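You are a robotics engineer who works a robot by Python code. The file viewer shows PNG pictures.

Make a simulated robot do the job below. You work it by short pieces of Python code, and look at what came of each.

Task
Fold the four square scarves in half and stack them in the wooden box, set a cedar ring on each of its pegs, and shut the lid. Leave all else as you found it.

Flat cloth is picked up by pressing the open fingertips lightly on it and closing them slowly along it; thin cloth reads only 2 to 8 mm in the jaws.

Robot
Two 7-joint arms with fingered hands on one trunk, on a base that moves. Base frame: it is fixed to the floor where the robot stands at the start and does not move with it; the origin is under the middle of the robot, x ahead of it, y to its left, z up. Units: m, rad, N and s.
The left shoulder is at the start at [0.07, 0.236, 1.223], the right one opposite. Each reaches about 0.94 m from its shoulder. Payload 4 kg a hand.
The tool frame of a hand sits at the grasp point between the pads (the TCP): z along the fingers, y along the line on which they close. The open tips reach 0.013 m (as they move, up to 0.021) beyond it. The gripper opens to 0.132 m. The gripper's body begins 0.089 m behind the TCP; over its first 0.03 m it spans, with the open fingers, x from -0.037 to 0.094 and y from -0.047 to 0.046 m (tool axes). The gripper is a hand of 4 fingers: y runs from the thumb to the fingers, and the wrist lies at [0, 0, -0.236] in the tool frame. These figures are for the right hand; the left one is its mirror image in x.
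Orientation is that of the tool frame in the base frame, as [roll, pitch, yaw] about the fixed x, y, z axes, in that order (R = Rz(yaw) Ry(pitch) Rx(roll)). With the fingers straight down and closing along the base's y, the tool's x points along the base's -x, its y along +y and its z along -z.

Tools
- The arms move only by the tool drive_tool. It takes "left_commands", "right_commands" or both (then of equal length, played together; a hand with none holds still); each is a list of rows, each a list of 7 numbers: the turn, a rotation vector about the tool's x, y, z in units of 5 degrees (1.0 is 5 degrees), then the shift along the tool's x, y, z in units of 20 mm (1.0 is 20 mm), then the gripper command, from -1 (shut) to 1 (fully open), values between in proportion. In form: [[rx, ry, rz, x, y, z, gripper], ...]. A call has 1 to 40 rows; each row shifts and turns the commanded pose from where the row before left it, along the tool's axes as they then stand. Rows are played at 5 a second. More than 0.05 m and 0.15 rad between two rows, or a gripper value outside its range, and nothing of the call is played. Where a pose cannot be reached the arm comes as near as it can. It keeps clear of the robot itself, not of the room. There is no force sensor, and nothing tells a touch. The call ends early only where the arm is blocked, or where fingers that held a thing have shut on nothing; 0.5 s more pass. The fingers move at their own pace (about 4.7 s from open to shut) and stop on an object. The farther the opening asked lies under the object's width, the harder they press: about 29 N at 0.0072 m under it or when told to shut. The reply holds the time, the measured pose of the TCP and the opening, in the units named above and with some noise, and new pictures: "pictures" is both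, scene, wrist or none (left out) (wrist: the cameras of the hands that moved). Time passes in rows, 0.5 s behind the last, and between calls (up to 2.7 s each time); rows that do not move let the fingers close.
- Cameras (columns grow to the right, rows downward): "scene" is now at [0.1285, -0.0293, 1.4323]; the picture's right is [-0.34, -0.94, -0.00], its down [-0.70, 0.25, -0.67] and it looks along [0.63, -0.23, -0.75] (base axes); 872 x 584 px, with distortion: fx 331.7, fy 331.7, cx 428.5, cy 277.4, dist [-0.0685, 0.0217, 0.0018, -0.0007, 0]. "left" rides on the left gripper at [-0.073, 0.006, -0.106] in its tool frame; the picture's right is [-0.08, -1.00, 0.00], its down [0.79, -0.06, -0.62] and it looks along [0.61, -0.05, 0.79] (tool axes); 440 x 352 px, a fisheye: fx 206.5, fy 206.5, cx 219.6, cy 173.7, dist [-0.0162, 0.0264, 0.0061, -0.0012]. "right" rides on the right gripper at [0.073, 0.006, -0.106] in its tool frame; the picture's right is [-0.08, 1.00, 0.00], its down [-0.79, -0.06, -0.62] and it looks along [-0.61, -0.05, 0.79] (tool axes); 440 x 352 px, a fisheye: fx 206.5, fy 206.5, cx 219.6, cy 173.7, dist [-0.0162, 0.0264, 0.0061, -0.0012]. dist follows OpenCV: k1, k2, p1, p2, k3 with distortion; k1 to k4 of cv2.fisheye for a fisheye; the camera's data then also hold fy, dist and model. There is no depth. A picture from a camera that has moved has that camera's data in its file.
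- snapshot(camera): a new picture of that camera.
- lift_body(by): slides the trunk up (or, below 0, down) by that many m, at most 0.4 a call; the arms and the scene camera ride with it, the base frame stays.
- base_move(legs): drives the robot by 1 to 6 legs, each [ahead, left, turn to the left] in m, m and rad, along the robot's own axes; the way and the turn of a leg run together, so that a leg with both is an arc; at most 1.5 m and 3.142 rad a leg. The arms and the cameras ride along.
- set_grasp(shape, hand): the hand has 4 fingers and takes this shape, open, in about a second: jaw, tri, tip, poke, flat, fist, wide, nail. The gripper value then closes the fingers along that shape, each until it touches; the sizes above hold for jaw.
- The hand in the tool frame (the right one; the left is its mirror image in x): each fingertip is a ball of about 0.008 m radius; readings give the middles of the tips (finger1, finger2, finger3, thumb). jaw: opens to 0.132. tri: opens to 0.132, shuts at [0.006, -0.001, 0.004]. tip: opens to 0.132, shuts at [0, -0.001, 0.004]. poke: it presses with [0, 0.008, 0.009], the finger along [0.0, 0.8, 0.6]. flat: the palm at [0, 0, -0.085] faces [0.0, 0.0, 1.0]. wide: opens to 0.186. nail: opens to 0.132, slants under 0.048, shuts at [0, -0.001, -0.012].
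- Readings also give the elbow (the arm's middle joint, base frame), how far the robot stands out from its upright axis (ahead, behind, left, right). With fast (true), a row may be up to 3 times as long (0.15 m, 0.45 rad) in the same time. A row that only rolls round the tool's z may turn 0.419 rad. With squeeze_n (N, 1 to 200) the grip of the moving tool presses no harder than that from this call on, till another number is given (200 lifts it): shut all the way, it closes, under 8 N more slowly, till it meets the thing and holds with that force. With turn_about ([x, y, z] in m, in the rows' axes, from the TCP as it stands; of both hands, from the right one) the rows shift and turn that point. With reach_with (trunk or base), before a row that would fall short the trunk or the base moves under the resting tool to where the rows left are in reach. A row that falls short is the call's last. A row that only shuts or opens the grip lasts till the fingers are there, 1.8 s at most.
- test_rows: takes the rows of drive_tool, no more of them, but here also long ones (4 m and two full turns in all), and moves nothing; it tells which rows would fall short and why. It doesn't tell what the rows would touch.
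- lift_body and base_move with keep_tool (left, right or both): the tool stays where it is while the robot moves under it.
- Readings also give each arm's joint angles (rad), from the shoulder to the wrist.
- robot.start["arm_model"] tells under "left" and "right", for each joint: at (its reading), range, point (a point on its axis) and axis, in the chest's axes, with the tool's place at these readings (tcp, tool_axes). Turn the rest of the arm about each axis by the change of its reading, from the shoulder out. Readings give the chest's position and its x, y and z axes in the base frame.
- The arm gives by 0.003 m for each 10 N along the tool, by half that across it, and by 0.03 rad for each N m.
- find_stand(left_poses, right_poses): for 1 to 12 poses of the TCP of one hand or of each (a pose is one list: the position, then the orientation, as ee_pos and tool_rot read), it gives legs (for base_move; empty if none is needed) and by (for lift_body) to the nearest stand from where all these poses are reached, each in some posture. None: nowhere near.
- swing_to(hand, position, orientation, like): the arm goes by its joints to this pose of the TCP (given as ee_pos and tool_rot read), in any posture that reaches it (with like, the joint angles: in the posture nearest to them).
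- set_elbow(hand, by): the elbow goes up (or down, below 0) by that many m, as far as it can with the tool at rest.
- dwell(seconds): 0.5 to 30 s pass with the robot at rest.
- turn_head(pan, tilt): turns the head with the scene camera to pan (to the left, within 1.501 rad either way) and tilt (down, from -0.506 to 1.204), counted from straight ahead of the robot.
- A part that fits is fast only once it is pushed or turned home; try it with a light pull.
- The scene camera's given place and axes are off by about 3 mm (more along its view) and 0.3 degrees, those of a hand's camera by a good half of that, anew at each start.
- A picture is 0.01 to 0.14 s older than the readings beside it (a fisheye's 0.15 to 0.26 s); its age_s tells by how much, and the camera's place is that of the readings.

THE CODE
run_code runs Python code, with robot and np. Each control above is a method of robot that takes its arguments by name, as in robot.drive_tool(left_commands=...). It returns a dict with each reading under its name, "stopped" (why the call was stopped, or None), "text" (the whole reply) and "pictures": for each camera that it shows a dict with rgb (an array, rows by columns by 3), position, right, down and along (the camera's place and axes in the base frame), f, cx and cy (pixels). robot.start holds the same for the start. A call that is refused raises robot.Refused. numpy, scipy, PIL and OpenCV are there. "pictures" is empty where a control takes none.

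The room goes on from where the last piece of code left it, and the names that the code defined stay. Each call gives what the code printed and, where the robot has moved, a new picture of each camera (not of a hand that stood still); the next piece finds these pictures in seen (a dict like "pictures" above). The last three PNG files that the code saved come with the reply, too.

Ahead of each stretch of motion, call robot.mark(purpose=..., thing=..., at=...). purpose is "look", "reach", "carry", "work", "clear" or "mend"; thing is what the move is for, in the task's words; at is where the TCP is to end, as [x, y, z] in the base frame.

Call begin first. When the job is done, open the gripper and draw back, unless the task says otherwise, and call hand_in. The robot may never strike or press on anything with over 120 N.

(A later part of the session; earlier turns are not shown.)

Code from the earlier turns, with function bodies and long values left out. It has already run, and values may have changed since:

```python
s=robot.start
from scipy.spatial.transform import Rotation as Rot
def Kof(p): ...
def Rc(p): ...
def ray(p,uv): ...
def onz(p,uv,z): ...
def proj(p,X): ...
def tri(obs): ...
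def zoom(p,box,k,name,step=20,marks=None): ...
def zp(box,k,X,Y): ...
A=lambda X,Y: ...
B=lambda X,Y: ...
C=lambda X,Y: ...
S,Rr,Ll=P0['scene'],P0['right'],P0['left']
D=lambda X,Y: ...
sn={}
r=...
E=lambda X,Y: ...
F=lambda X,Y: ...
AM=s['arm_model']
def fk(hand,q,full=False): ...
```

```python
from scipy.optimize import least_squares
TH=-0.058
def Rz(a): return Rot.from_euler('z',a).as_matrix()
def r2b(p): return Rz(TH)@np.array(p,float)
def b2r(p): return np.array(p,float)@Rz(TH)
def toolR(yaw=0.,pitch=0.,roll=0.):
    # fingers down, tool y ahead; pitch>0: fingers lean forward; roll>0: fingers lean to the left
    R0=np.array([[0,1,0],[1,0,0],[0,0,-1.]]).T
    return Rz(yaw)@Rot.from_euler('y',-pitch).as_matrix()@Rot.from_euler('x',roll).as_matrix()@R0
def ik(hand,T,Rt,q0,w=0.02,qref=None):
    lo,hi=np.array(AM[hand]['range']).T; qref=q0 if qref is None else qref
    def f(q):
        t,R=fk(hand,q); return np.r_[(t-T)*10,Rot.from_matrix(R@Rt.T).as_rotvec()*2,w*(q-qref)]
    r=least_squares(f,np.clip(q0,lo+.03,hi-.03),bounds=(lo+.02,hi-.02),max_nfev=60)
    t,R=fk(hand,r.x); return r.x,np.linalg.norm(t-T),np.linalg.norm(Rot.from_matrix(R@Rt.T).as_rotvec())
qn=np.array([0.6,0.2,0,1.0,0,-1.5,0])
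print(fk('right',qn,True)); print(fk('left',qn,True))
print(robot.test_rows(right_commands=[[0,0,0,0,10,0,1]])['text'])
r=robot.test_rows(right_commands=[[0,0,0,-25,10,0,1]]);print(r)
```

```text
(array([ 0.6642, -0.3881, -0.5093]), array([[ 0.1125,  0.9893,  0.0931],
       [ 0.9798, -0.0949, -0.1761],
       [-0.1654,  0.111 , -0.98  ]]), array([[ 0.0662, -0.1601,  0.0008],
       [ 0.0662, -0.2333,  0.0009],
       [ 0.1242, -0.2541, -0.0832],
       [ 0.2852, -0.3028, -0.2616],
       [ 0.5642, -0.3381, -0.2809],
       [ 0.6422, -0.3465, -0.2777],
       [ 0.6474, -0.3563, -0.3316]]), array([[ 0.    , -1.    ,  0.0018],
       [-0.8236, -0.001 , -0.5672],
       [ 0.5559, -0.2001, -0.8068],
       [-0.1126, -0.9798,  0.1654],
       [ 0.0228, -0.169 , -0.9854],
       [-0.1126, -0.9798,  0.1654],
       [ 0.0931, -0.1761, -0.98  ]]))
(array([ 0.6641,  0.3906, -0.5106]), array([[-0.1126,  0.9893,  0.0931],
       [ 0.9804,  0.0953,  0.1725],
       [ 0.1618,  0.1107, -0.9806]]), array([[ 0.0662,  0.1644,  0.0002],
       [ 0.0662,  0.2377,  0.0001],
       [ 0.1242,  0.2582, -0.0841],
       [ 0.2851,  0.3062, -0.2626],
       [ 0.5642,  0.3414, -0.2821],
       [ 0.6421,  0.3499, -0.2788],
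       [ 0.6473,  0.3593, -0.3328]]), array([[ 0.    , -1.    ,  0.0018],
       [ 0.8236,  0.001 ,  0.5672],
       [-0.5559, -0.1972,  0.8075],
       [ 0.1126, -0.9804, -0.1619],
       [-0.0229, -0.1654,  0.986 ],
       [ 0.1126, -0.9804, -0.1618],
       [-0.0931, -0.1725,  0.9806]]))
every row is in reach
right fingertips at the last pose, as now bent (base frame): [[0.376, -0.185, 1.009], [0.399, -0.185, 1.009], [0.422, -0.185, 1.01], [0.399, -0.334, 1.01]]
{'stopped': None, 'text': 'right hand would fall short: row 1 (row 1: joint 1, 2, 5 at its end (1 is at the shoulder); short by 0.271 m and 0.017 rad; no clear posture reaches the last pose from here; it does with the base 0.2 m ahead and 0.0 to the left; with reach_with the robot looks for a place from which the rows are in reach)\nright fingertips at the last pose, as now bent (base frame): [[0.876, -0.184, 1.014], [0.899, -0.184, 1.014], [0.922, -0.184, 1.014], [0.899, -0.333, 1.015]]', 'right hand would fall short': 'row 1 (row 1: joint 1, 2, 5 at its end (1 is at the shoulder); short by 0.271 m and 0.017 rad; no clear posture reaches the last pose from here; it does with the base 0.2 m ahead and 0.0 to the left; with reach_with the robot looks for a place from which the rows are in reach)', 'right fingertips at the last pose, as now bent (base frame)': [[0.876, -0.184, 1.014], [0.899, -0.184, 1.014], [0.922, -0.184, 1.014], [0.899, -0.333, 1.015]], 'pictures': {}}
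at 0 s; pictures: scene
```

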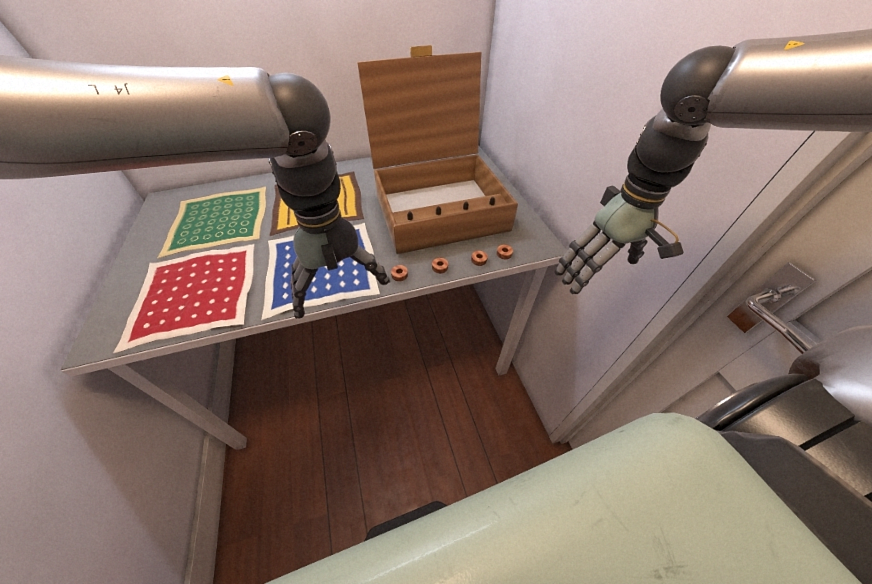

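```python
lo_,hi_=np.array(AM['left']['range']).T
def ev(base,zc,hand,p,R,q0=qn,w=0.02):
    T=Rz(base[2]).T@(np.array(p)-np.array([base[0],base[1],zc]))
    q,e,er=ik(hand,T,Rz(base[2]).T@R,q0,w)
    pts=fk(hand,q,True)[2]@Rz(base[2]).T+np.array([base[0],base[1],zc])
    return q,e,er,pts
tg=dict(blue=(0.797,0.085,0.82),red=(0.80,0.405,0.82),yel=(1.095,0.075,0.82),green=(1.09,0.385,0.82),boxlo=(0.88,-0.29,0.83),boxhi=(0.97,-0.29,1.10))
for base,zc in (((0.35,0.0,0),1.3),((0.45,0.0,0),1.35),((0.42,-0.12,0),1.35),((0.55,0.1,0),1.3)):
    print('base',base,zc)
    for n,p in tg.items():
        for h,sg in (('left',1),('right',-1)):
            q,e,er,pts=ev(base,zc,h,np.array(p)+[0,sg*.11,0],toolR())
            print('  ',n,h,q.round(2),'err %.3f %.3f'%(e,er),'elbow',pts[3].round(2),'margin %.2f'%min((q-lo_).min(),(hi_-q).min()))
```

```text
base (0.35, 0.0, 0) 1.3
   blue left [ 0.02  0.03 -0.14  1.93  0.07 -1.95  0.08] err 0.000 0.000 elbow [0.46 0.24 0.95] margin 0.06
   blue right [ 0.16 -0.04 -0.55  1.76  0.14 -1.92  0.42] err 0.000 0.000 elbow [ 0.5  -0.2   0.96] margin 0.08
   red left [ 0.24  0.14  0.66  1.62 -0.14 -1.89 -0.54] err 0.000 0.000 elbow [0.52 0.3  0.97] margin 0.12
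   red right [ 0.98 -0.38 -1.33  0.85 -1.24 -0.69  2.55] err 0.038 0.214 elbow [ 0.68 -0.08  1.13] margin 0.02
   yel left [ 1.13 -0.07 -0.03  0.18 -0.   -1.28  0.08] err 0.007 0.036 elbow [0.74 0.21 1.18] margin 0.15
   yel right [ 1.12 -0.26 -0.12  0.18  0.   -1.22  0.28] err 0.018 0.097 elbow [ 0.73 -0.14  1.18] margin 0.14
   green left [ 1.11  0.33  0.16  0.18 -0.   -1.19 -0.36] err 0.025 0.129 elbow [0.72 0.35 1.18] margin 0.14
   green right [ 0.98 -0.38 -0.74  0.46 -0.54 -0.85  1.33] err 0.094 0.473 elbow [ 0.69 -0.08  1.14] margin 0.02
   boxlo left [ 0.52 -0.38 -0.64  1.09 -0.21 -1.63  0.94] err 0.015 0.106 elbow [0.59 0.09 1.04] margin 0.02
   boxlo right [ 0.31  0.1   0.35  1.56 -0.06 -1.89 -0.3 ] err 0.000 0.000 elbow [ 0.55 -0.28  0.98] margin 0.11
   boxhi left [ 0.95 -0.38 -0.75  1.23  0.7  -1.99  0.17] err 0.040 0.295 elbow [0.69 0.09 1.14] margin 0.02
   boxhi right [ 0.72  0.19  0.22  1.58 -0.   -1.99 -0.29] err 0.055 0.331 elbow [ 0.66 -0.31  1.07] margin 0.02
base (0.45, 0.0, 0) 1.35
   blue left [-0.29  0.08 -0.18  2.09  0.09 -1.79  0.11] err 0.000 0.000 elbow [0.45 0.26 1.01] margin 0.22
   blue right [-0.06  0.1  -0.7   1.92  0.17 -1.81  0.55] err 0.000 0.000 elbow [ 0.52 -0.25  1.  ] margin 0.20
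   red left [ 0.05 -0.    0.84  1.78 -0.17 -1.81 -0.67] err 0.000 0.000 elbow [0.55 0.26 1.  ] margin 0.20
   red right [ 0.28 -0.38 -1.05  1.19 -0.25 -1.5   1.35] err 0.023 0.158 elbow [ 0.62 -0.08  1.05] margin 0.02
   yel left [ 0.6  -0.05 -0.08  0.99  0.03 -1.59  0.07] err 0.000 0.000 elbow [0.74 0.22 1.08] margin 0.35
   yel right [ 0.7  -0.24 -0.25  0.76  0.12 -1.49  0.22] err 0.000 0.000 elbow [ 0.76 -0.15  1.12] margin 0.17
   green left [ 0.79  0.34  0.28  0.57 -0.17 -1.41 -0.26] err 0.000 0.000 elbow [0.77 0.36 1.14] margin 0.54
   green right [ 0.85 -0.38 -0.84  0.55 -0.6  -0.91  1.47] err 0.066 0.368 elbow [ 0.77 -0.08  1.16] margin 0.02
   boxlo left [ 0.35 -0.38 -0.86  1.16  0.32 -1.67  0.6 ] err 0.000 0.000 elbow [0.64 0.09 1.06] margin 0.02
   boxlo right [ 0.04 -0.    0.46  1.79 -0.08 -1.83 -0.38] err 0.000 0.000 elbow [ 0.56 -0.25  1.01] margin 0.18
   boxhi left [ 0.7  -0.38 -0.81  1.44  0.46 -1.99  0.47] err 0.026 0.251 elbow [0.74 0.09 1.12] margin 0.02
   boxhi right [ 0.31  0.11  0.34  2.06 -0.   -1.99 -0.35] err 0.048 0.405 elbow [ 0.65 -0.28  1.03] margin 0.02
base (0.42, -0.12, 0) 1.35
   blue left [-0.19 -0.05  0.24  2.   -0.01 -1.81 -0.24] err 0.000 0.000 elbow [0.45 0.11 1.  ] margin 0.20
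   blue right [ 0.15 -0.11 -0.89  1.58  0.25 -1.78  0.64] err 0.000 0.000 elbow [ 0.56 -0.29  1.02] margin 0.23
   red left [ 0.24  0.27  0.95  1.36 -0.32 -1.72 -0.66] err 0.000 0.000 elbow [0.58 0.23 1.04] margin 0.28
   red right [ 0.53 -0.38 -1.24  1.03 -0.6  -1.02  1.92] err 0.069 0.439 elbow [ 0.65 -0.2   1.09] margin 0.02
   yel left [ 0.73  0.08  0.08  0.75 -0.06 -1.49 -0.06] err 0.000 0.000 elbow [0.74 0.15 1.11] margin 0.48
   yel right [ 0.98 -0.38 -0.31  0.24 -0.16 -1.17  0.64] err 0.019 0.099 elbow [ 0.77 -0.22  1.2 ] margin 0.02
   green left [ 0.99  0.48  0.29  0.18 -0.   -1.1  -0.56] err 0.030 0.150 elbow [0.76 0.29 1.21] margin 0.14
   green right [ 0.9  -0.38 -1.15  0.59 -0.54 -0.61  1.75] err 0.131 0.593 elbow [ 0.74 -0.2   1.17] margin 0.02
   boxlo left [ 0.26 -0.17 -0.69  1.45  0.22 -1.76  0.49] err 0.000 0.000 elbow [0.6  0.04 1.03] margin 0.23
   boxlo right [ 0.03  0.    0.12  1.8   0.01 -1.83 -0.12] err 0.000 0.000 elbow [ 0.53 -0.36  1.  ] margin 0.18
   boxhi left [ 0.58 -0.32 -0.45  1.6   0.   -1.99  0.55] err 0.043 0.266 elbow [ 0.69 -0.01  1.09] margin 0.02
   boxhi right [ 0.34  0.03  0.09  2.05  0.   -1.99 -0.1 ] err 0.048 0.402 elbow [ 0.63 -0.37  1.03] margin 0.02
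base (0.55, 0.1, 0) 1.3
   blue left [-0.33  0.31 -0.67  2.33  0.09 -1.89  0.64] err 0.000 0.000 elbow [0.53 0.42 0.97] margin 0.11
   blue right [-0.42  0.3  -0.54  2.37  0.1  -1.87  0.51] err 0.000 0.000 elbow [ 0.51 -0.22  0.98] margin 0.14
   red left [-0.27 -0.24  0.72  2.28  0.02 -1.92 -0.77] err 0.000 0.000 elbow [0.55 0.28 0.96] margin 0.09
   red right [ 0.16 -0.21 -1.26  1.64  0.29 -1.9   0.99] err 0.000 0.000 elbow [ 0.68 -0.03  0.97] margin 0.11
   yel left [ 0.34 -0.09 -0.33  1.5   0.11 -1.86  0.24] err 0.000 0.000 elbow [0.76 0.3  0.99] margin 0.15
   yel right [ 0.31 -0.05 -0.22  1.56  0.08 -1.87  0.15] err 0.000 0.000 elbow [ 0.75 -0.11  0.98] margin 0.14
   green left [ 0.33  0.1   0.33  1.52 -0.07 -1.86 -0.28] err 0.000 0.000 elbow [0.76 0.38 0.98] margin 0.15
   green right [ 0.95 -0.38 -0.77  0.55 -1.24 -1.11  1.99] err 0.008 0.071 elbow [0.89 0.02 1.14] margin 0.02
   boxlo left [ 0.25 -0.38 -1.13  1.38  0.15 -1.72  1.03] err 0.020 0.122 elbow [0.71 0.18 1.  ] margin 0.02
   boxlo right [ 0.02 -0.02  0.83  1.97 -0.08 -1.98 -0.75] err 0.000 0.000 elbow [ 0.65 -0.15  0.95] margin 0.03
   boxhi left [ 0.66 -0.38 -1.13  1.7   0.65 -1.99  0.65] err 0.049 0.440 elbow [0.82 0.18 1.06] margin 0.02
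   boxhi right [ 0.18  0.13  0.63  2.3  -0.   -1.99 -0.65] err 0.061 0.543 elbow [ 0.7  -0.2   0.97] margin 0.02
at 0 s; pictures: none, as the robot has not moved
```

```python
for zc in (1.38,1.44):
  for n,base,p,pit in (('blue',(0.36,0.10,0),(0.797,0.085,0.82),0),('blue hi',(0.36,0.10,0),(0.86,0.085,1.08),.35),('box hi',(0.40,-0.14,0),(0.98,-0.29,1.08),.35),('box mid',(0.40,-0.14,0),(0.99,-0.29,0.96),.35),('box lo',(0.40,-0.14,0),(0.88,-0.29,0.83),0),('box lo far',(0.40,-0.14,0),(1.0,-0.29,0.83),0.4),('green',(0.58,0.25,0),(1.09,0.385,0.82),0),('red',(0.36,0.25,0),(0.80,0.405,0.82),0)):
    for h,sg in (('left',1),('right',-1)):
        q,e,er,pts=ev(base,zc,h,np.array(p)+[0,sg*.11,0],toolR(0,pit))
        print(zc,n,h,q.round(2),'err %.3f %.3f'%(e,er),'elbow',pts[3].round(2),'margin %.2f'%min((q-lo_).min(),(hi_-q).min()))
for z in (0.865,0.875,0.885): print(z,'shelf back edge',b2r(onz(S,[A(268,912),A(805,821)],z)),'peg feet',b2r(onz(S,[A(352,944),A(493,917),A(628,892),A(760,868)],z))[:,:2].tolist())
print('box top',b2r(onz(S,[A(272,982),A(888,868),A(690,624),A(171,703)],0.905)))
for z in (1.16,1.18,1.2): print('lid top',b2r(onz(S,[A(90,162),A(706,111)],z)))
```

```text
1.38 blue left [ 0.02  0.01 -0.41  1.7   0.13 -1.72  0.28] err 0.000 0.000 elbow [0.46 0.33 1.03] margin 0.28
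1.38 blue right [-0.01  0.02 -0.32  1.73  0.11 -1.72  0.21] err 0.000 0.000 elbow [ 0.45 -0.13  1.03] margin 0.28
1.38 blue hi left [ 0.23  0.06 -0.44  2.2   0.   -1.99  0.44] err 0.009 0.083 elbow [0.53 0.34 1.05] margin 0.02
1.38 blue hi right [ 0.19  0.05 -0.34  2.23  0.   -1.99  0.34] err 0.009 0.080 elbow [ 0.52 -0.14  1.05] margin 0.02
1.38 box hi left [ 0.59 -0.14 -0.67  1.67  0.13 -1.95  0.56] err 0.000 0.000 elbow [0.68 0.03 1.11] margin 0.06
1.38 box hi right [ 0.37  0.    0.07  1.99  0.   -1.99 -0.07] err 0.002 0.017 elbow [ 0.62 -0.38  1.07] margin 0.02
1.38 box mid left [ 0.48 -0.09 -0.73  1.5   0.23 -1.66  0.5 ] err 0.000 0.000 elbow [0.65 0.05 1.09] margin 0.31
1.38 box mid right [ 0.23 -0.01  0.08  1.81  0.   -1.69 -0.08] err 0.000 0.000 elbow [ 0.58 -0.37  1.05] margin 0.32
1.38 box lo left [ 0.27 -0.17 -0.62  1.35  0.22 -1.68  0.42] err 0.000 0.000 elbow [0.58 0.02 1.06] margin 0.23
1.38 box lo right [ 0.07  0.    0.06  1.67  0.   -1.74 -0.07] err 0.000 0.000 elbow [ 0.52 -0.38  1.04] margin 0.27
1.38 box lo far left [ 0.39 -0.16 -0.7   1.17  0.41 -1.24  0.32] err 0.000 0.000 elbow [0.62 0.02 1.08] margin 0.24
1.38 box lo far right [ 0.15  0.    0.08  1.52 -0.08 -1.27 -0.  ] err 0.000 0.000 elbow [ 0.55 -0.38  1.04] margin 0.40
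1.38 green left [ 0.15  0.    0.01  1.55  0.01 -1.7  -0.02] err 0.000 0.000 elbow [0.73 0.49 1.04] margin 0.31
1.38 green right [ 0.32 -0.19 -0.54  1.25  0.21 -1.63  0.36] err 0.000 0.000 elbow [0.78 0.1  1.07] margin 0.21
1.38 red left [-0.05 -0.    0.07  1.77  0.   -1.73 -0.07] err 0.000 0.000 elbow [0.44 0.49 1.03] margin 0.28
1.38 red right [ 0.18 -0.12 -0.69  1.45  0.23 -1.68  0.46] err 0.000 0.000 elbow [0.51 0.08 1.05] margin 0.28
1.44 blue left [ 0.02 -0.01 -0.39  1.53  0.15 -1.55  0.24] err 0.000 0.000 elbow [0.46 0.32 1.09] margin 0.39
1.44 blue right [-0.01 -0.   -0.31  1.56  0.12 -1.56  0.19] err 0.000 0.000 elbow [ 0.45 -0.12  1.09] margin 0.40
1.44 blue hi left [ 0.21  0.11 -0.49  2.1   0.07 -1.93  0.44] err 0.000 0.000 elbow [0.53 0.36 1.11] margin 0.08
1.44 blue hi right [ 0.16  0.1  -0.39  2.14  0.07 -1.92  0.34] err 0.000 0.000 elbow [ 0.51 -0.16  1.1 ] margin 0.08
1.44 box hi left [ 0.52 -0.1  -0.71  1.62  0.17 -1.82  0.55] err 0.000 0.000 elbow [0.66 0.04 1.15] margin 0.19
1.44 box hi right [ 0.28  0.    0.06  1.92  0.03 -1.85 -0.09] err 0.000 0.000 elbow [ 0.59 -0.38  1.12] margin 0.15
1.44 box mid left [ 0.43 -0.1  -0.74  1.38  0.31 -1.5   0.43] err 0.000 0.000 elbow [0.63 0.04 1.14] margin 0.30
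1.44 box mid right [ 0.18 -0.02  0.09  1.7  -0.04 -1.53 -0.05] err 0.000 0.000 elbow [ 0.56 -0.37  1.1 ] margin 0.39
1.44 box lo left [ 0.27 -0.21 -0.59  1.16  0.25 -1.5   0.36] err 0.000 0.000 elbow [0.58 0.01 1.12] margin 0.20
1.44 box lo right [ 0.07  0.    0.07  1.5  -0.03 -1.57 -0.04] err 0.000 0.000 elbow [ 0.52 -0.38  1.1 ] margin 0.40
1.44 box lo far left [ 0.38 -0.24 -0.61  0.94  0.4  -1.03  0.27] err 0.000 0.000 elbow [ 0.62 -0.    1.14] margin 0.16
1.44 box lo far right [ 0.16  0.02  0.06  1.34 -0.08 -1.1   0.02] err 0.000 0.000 elbow [ 0.55 -0.38  1.1 ] margin 0.42
1.44 green left [ 0.16  0.01  0.02  1.37 -0.02 -1.53 -0.  ] err 0.000 0.000 elbow [0.73 0.49 1.1 ] margin 0.41
1.44 green right [ 0.33 -0.23 -0.5   1.05  0.23 -1.44  0.31] err 0.000 0.000 elbow [0.78 0.11 1.13] margin 0.18
1.44 red left [-0.05 -0.    0.08  1.6  -0.03 -1.56 -0.05] err 0.000 0.000 elbow [0.44 0.49 1.09] margin 0.40
1.44 red right [ 0.17 -0.16 -0.65  1.27  0.28 -1.5   0.39] err 0.000 0.000 elbow [0.51 0.09 1.11] margin 0.24
0.865 shelf back edge [[ 0.8786 -0.1409  0.865 ]
 [ 0.8753 -0.4679  0.865 ]] peg feet [[0.837222899387086, -0.1787443637389173], [0.838132534511515, -0.2599691815379538], [0.8385805648173933, -0.3404810649043473], [0.8389162843321014, -0.42222710568040916]]
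0.875 shelf back edge [[ 0.8654 -0.1388  0.875 ]
 [ 0.8622 -0.46    0.875 ]] peg feet [[0.8247561176412699, -0.1759778829601576], [0.8256497183020212, -0.2557709218450563], [0.8260898510174556, -0.33486359344754374], [0.8264196526842048, -0.41516866752563164]]
0.885 shelf back edge [[ 0.8522 -0.1367  0.885 ]
 [ 0.849  -0.4521  0.885 ]] peg feet [[0.8122893358954535, -0.17321140218139794], [0.8131669020925273, -0.25157266215215884], [0.8135991372175178, -0.32924612199074016], [0.8139230210363081, -0.4081102293708541]]
box top [[ 0.7695 -0.1221  0.905 ]
 [ 0.7699 -0.4609  0.905 ]
 [ 1.0487 -0.4607  0.905 ]
 [ 1.0472 -0.1207  0.905 ]]
lid top [[ 1.2044 -0.1319  1.16  ]
 [ 1.2046 -0.5081  1.16  ]]
lid top [[ 1.1255 -0.1238  1.18  ]
 [ 1.1256 -0.4724  1.18  ]]
lid top [[ 1.0466 -0.1157  1.2   ]
 [ 1.0467 -0.4367  1.2   ]]
at 0 s; pictures: none, as the robot has not moved
```

```python
LOG=[]
def keep(r):
    global ST
    ST=r; LOG.append({k:v for k,v in r.items() if k!='pictures'}); return r
def show(r=None,hands=('left','right')):
    r=r or ST
    b=r['robot x, y, heading']; print('t',r['t'],'stopped',r['stopped'],'base room',b2r([b[0],b[1],0])[:2],'hd %.3f'%(b[2]-TH),'chest z',r['chest position'][2],'out',r['stands out'])
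    for h in hands:
        R=Rz(TH).T@Rot.from_euler('xyz',r[h+'_tool_rot']).as_matrix()
        print(' ',h,'pos',b2r(r[h+'_ee_pos']),'z',R[:,2].round(3),'y',R[:,1].round(3),'gap',r[h+'_finger_gap'],'elbow',b2r(r[h+'_elbow']).round(3),'q',r[h+'_joint angles'])
def base_to(u,v,hd=0.,**kw):
    b=ST['robot x, y, heading']; d=Rz(b[2]).T@(r2b([u,v,0])-np.array([b[0],b[1],0])); a=hd+TH-b[2]
    if abs(a)>1e-3:   # the leg is an arc: undo the half turn
        d=Rz(-a/2)@d*(a/2)/np.sin(a/2)
    return keep(robot.base_move(legs=[[float(d[0]),float(d[1]),float(a)]],**kw))
ST=s
robot.mark(purpose='reach',thing='blue scarf',at=[0.80,0.04,0.82])
r1=base_to(0.36,0.10); show(); P1=r1['pictures']['scene']
P1r=robot.snapshot(camera='right')['pictures']['right']; P1l=robot.snapshot(camera='left')['pictures']['left']
keep(robot.lift_body(by=0.2)); show(); print(ST['text'])
```

```text
t 2.5 stopped None base room [0.3528 0.0962] hd 0.001 chest z 1.2232 out [0.62, 0.29, 0.31, 0.62]
  left pos [0.8747 0.0894 0.9934] z [-0.012 -0.006 -1.   ] y [-0.002  1.    -0.006] gap 0.1319 elbow [0.741 0.346 1.371] q [2.042, 0.108, -1.946, 1.597, -1.232, 0.466, -1.663]
  right pos [ 0.7597 -0.3577  1.0123] z [ 0.005  0.004 -1.   ] y [-0.004  1.     0.004] gap 0.1319 elbow [ 0.478 -0.439  1.385] q [-0.117, 2.065, 0.086, 2.075, -1.269, 0.398, 0.62]
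t 5.5 stopped None base room [0.3528 0.0962] hd 0.001 chest z 1.4232 out [0.62, 0.29, 0.31, 0.62]
  left pos [0.8737 0.0884 1.1931] z [-0.009 -0.006 -1.   ] y [-0.002  1.    -0.006] gap 0.1319 elbow [0.741 0.346 1.57 ] q [2.039, 0.108, -1.95, 1.593, -1.229, 0.464, -1.667]
  right pos [ 0.7587 -0.3585  1.2124] z [ 0.007  0.004 -1.   ] y [-0.004  1.     0.004] gap 0.1319 elbow [ 0.48  -0.439  1.587] q [-0.127, 2.07, 0.089, 2.072, -1.262, 0.4, 0.621]
t: 5.5
left_ee_pos: [0.8774, 0.0376, 1.1931]
left_tool_rot: [-3.136, -0.009, 3.086]
left_finger_gap: 0.1319
left_shape: jaw
left_fingertips: [[-0.0224, 0.074, 0.0054], [-0.0004, 0.0743, 0.005], [0.0226, 0.074, 0.0051], [-0.0003, -0.0756, 0.0045]]
left_joint angles: [2.039, 0.108, -1.95, 1.593, -1.229, 0.464, -1.667]
left_elbow: [0.7599, 0.302, 1.57]
right_ee_pos: [0.7366, -0.4019, 1.2124]
right_tool_rot: [3.138, 0.007, 3.088]
right_finger_gap: 0.1319
right_shape: jaw
right_fingertips: [[0.0227, 0.0737, 0.0055], [-0.0001, 0.0739, 0.0055], [-0.0228, 0.0742, 0.0049], [-0.0004, -0.0761, 0.0034]]
right_joint angles: [-0.127, 2.07, 0.089, 2.072, -1.262, 0.4, 0.621]
right_elbow: [0.454, -0.4661, 1.5872]
trunk travel left (down, up): [-0.903, 0.037]
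robot x, y, heading: [0.3578, 0.0756, -0.057]
stands out: [0.62, 0.29, 0.31, 0.62]
chest position: [0.366, 0.0762, 1.4232]
chest axes: [[0.9985, -0.0544, -0.0034], [0.0544, 0.9985, 0.0019], [0.0033, -0.0021, 1.0]]
head pan, tilt: [-0.347, 0.84]
at 6 s; pictures: scene, right, left
```

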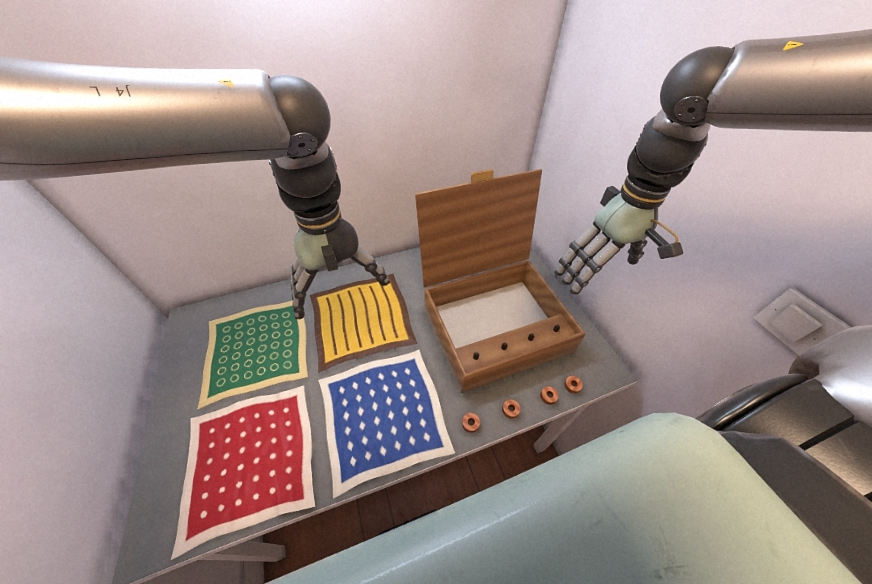

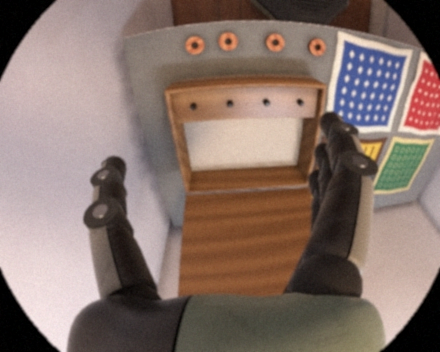

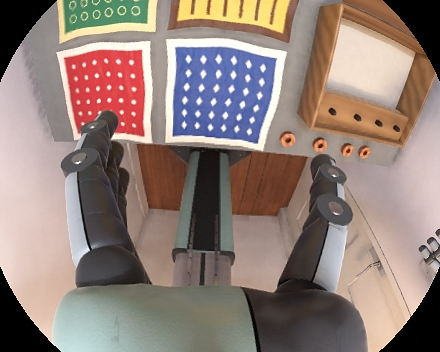

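```python
P2=dict(seen)
zoom(P2['scene'],(400,150,620,450),5,'a.png')
zoom(P1,(380,130,700,480),4,'b.png')
zoom(P2['left'],(150,0,440,180),5,'c.png')
```

```text
at 6 s; pictures: a.png, b.png, c.png
```

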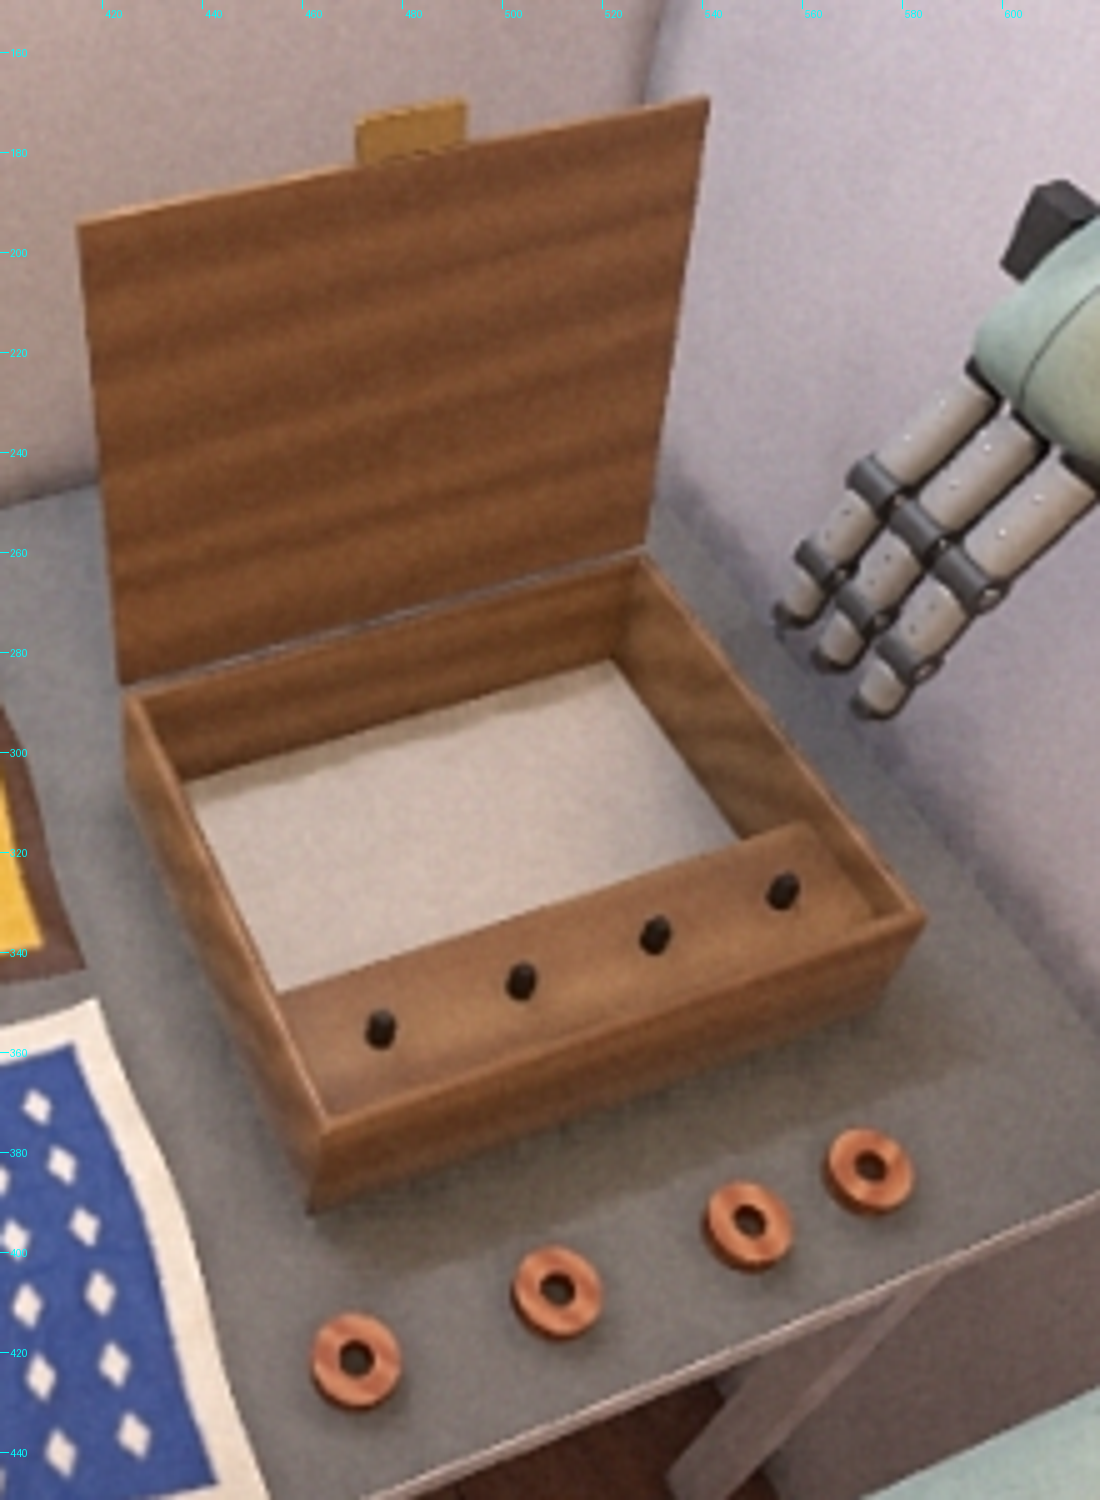

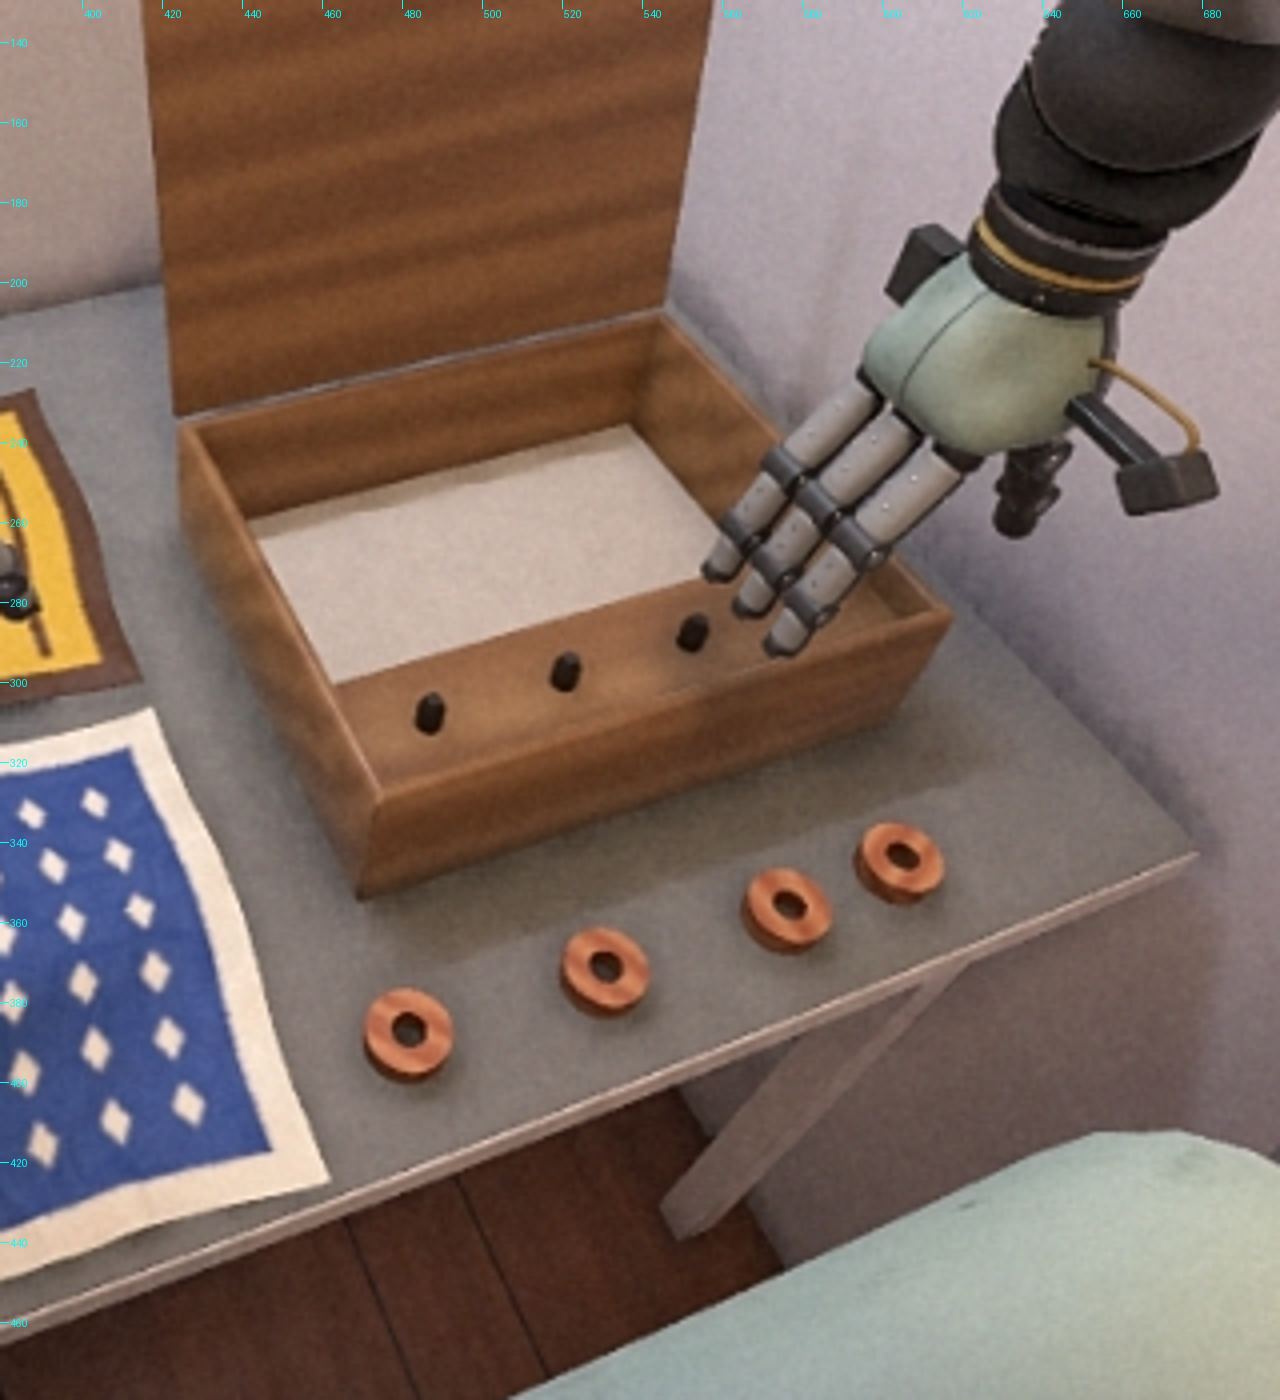

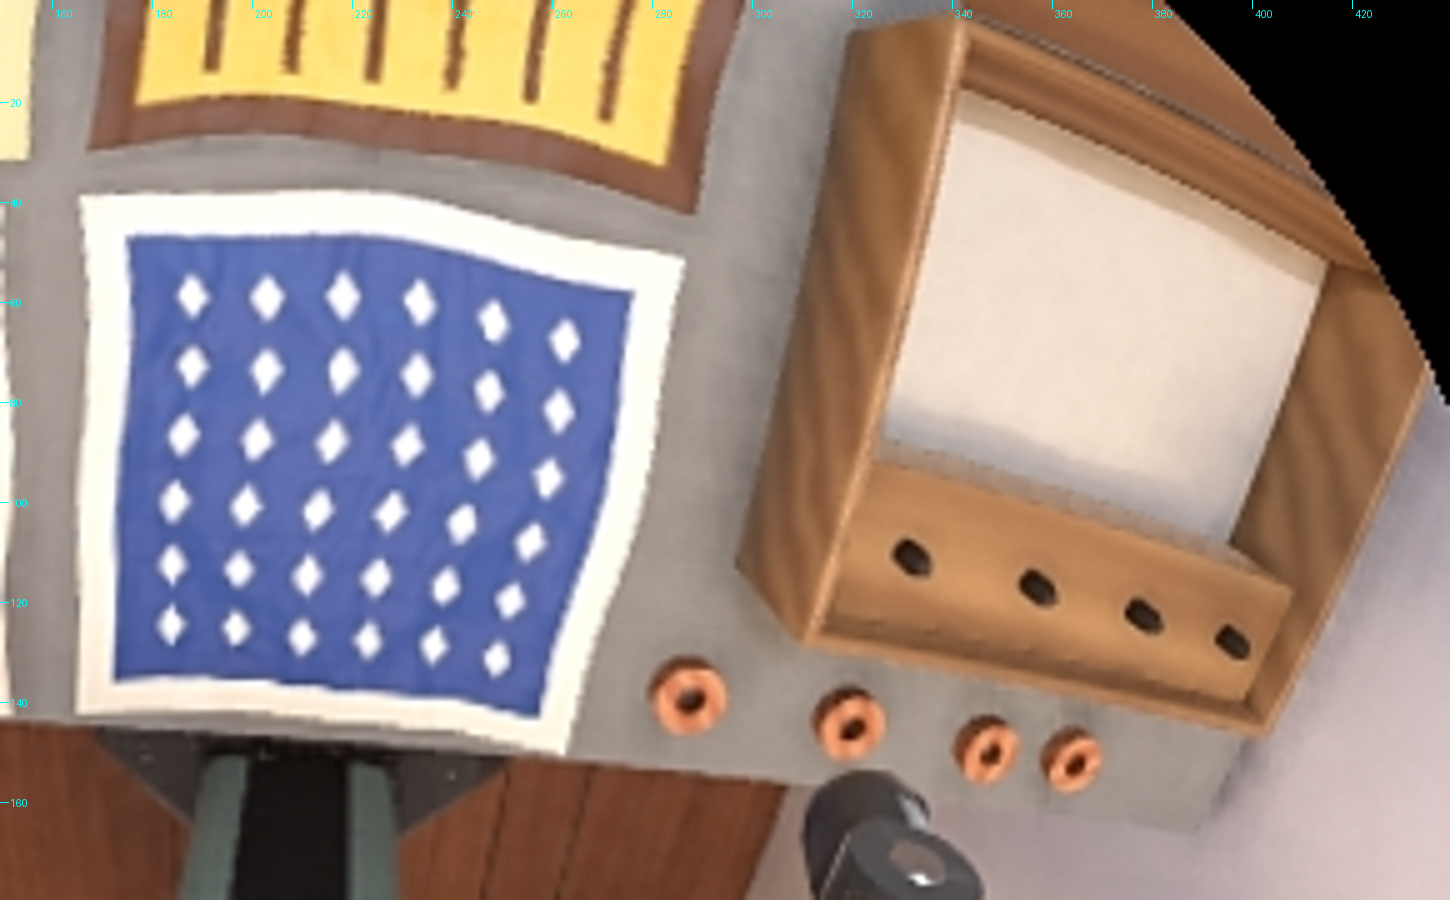

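```python
zoom(P2['scene'],(150,260,470,570),4,'a.png')
zoom(P2['right'],(110,15,440,205),5,'b.png')
zoom(P1,(60,200,480,584),3,'c.png')
```

```text
at 6 s; pictures: a.png, b.png, c.png
```

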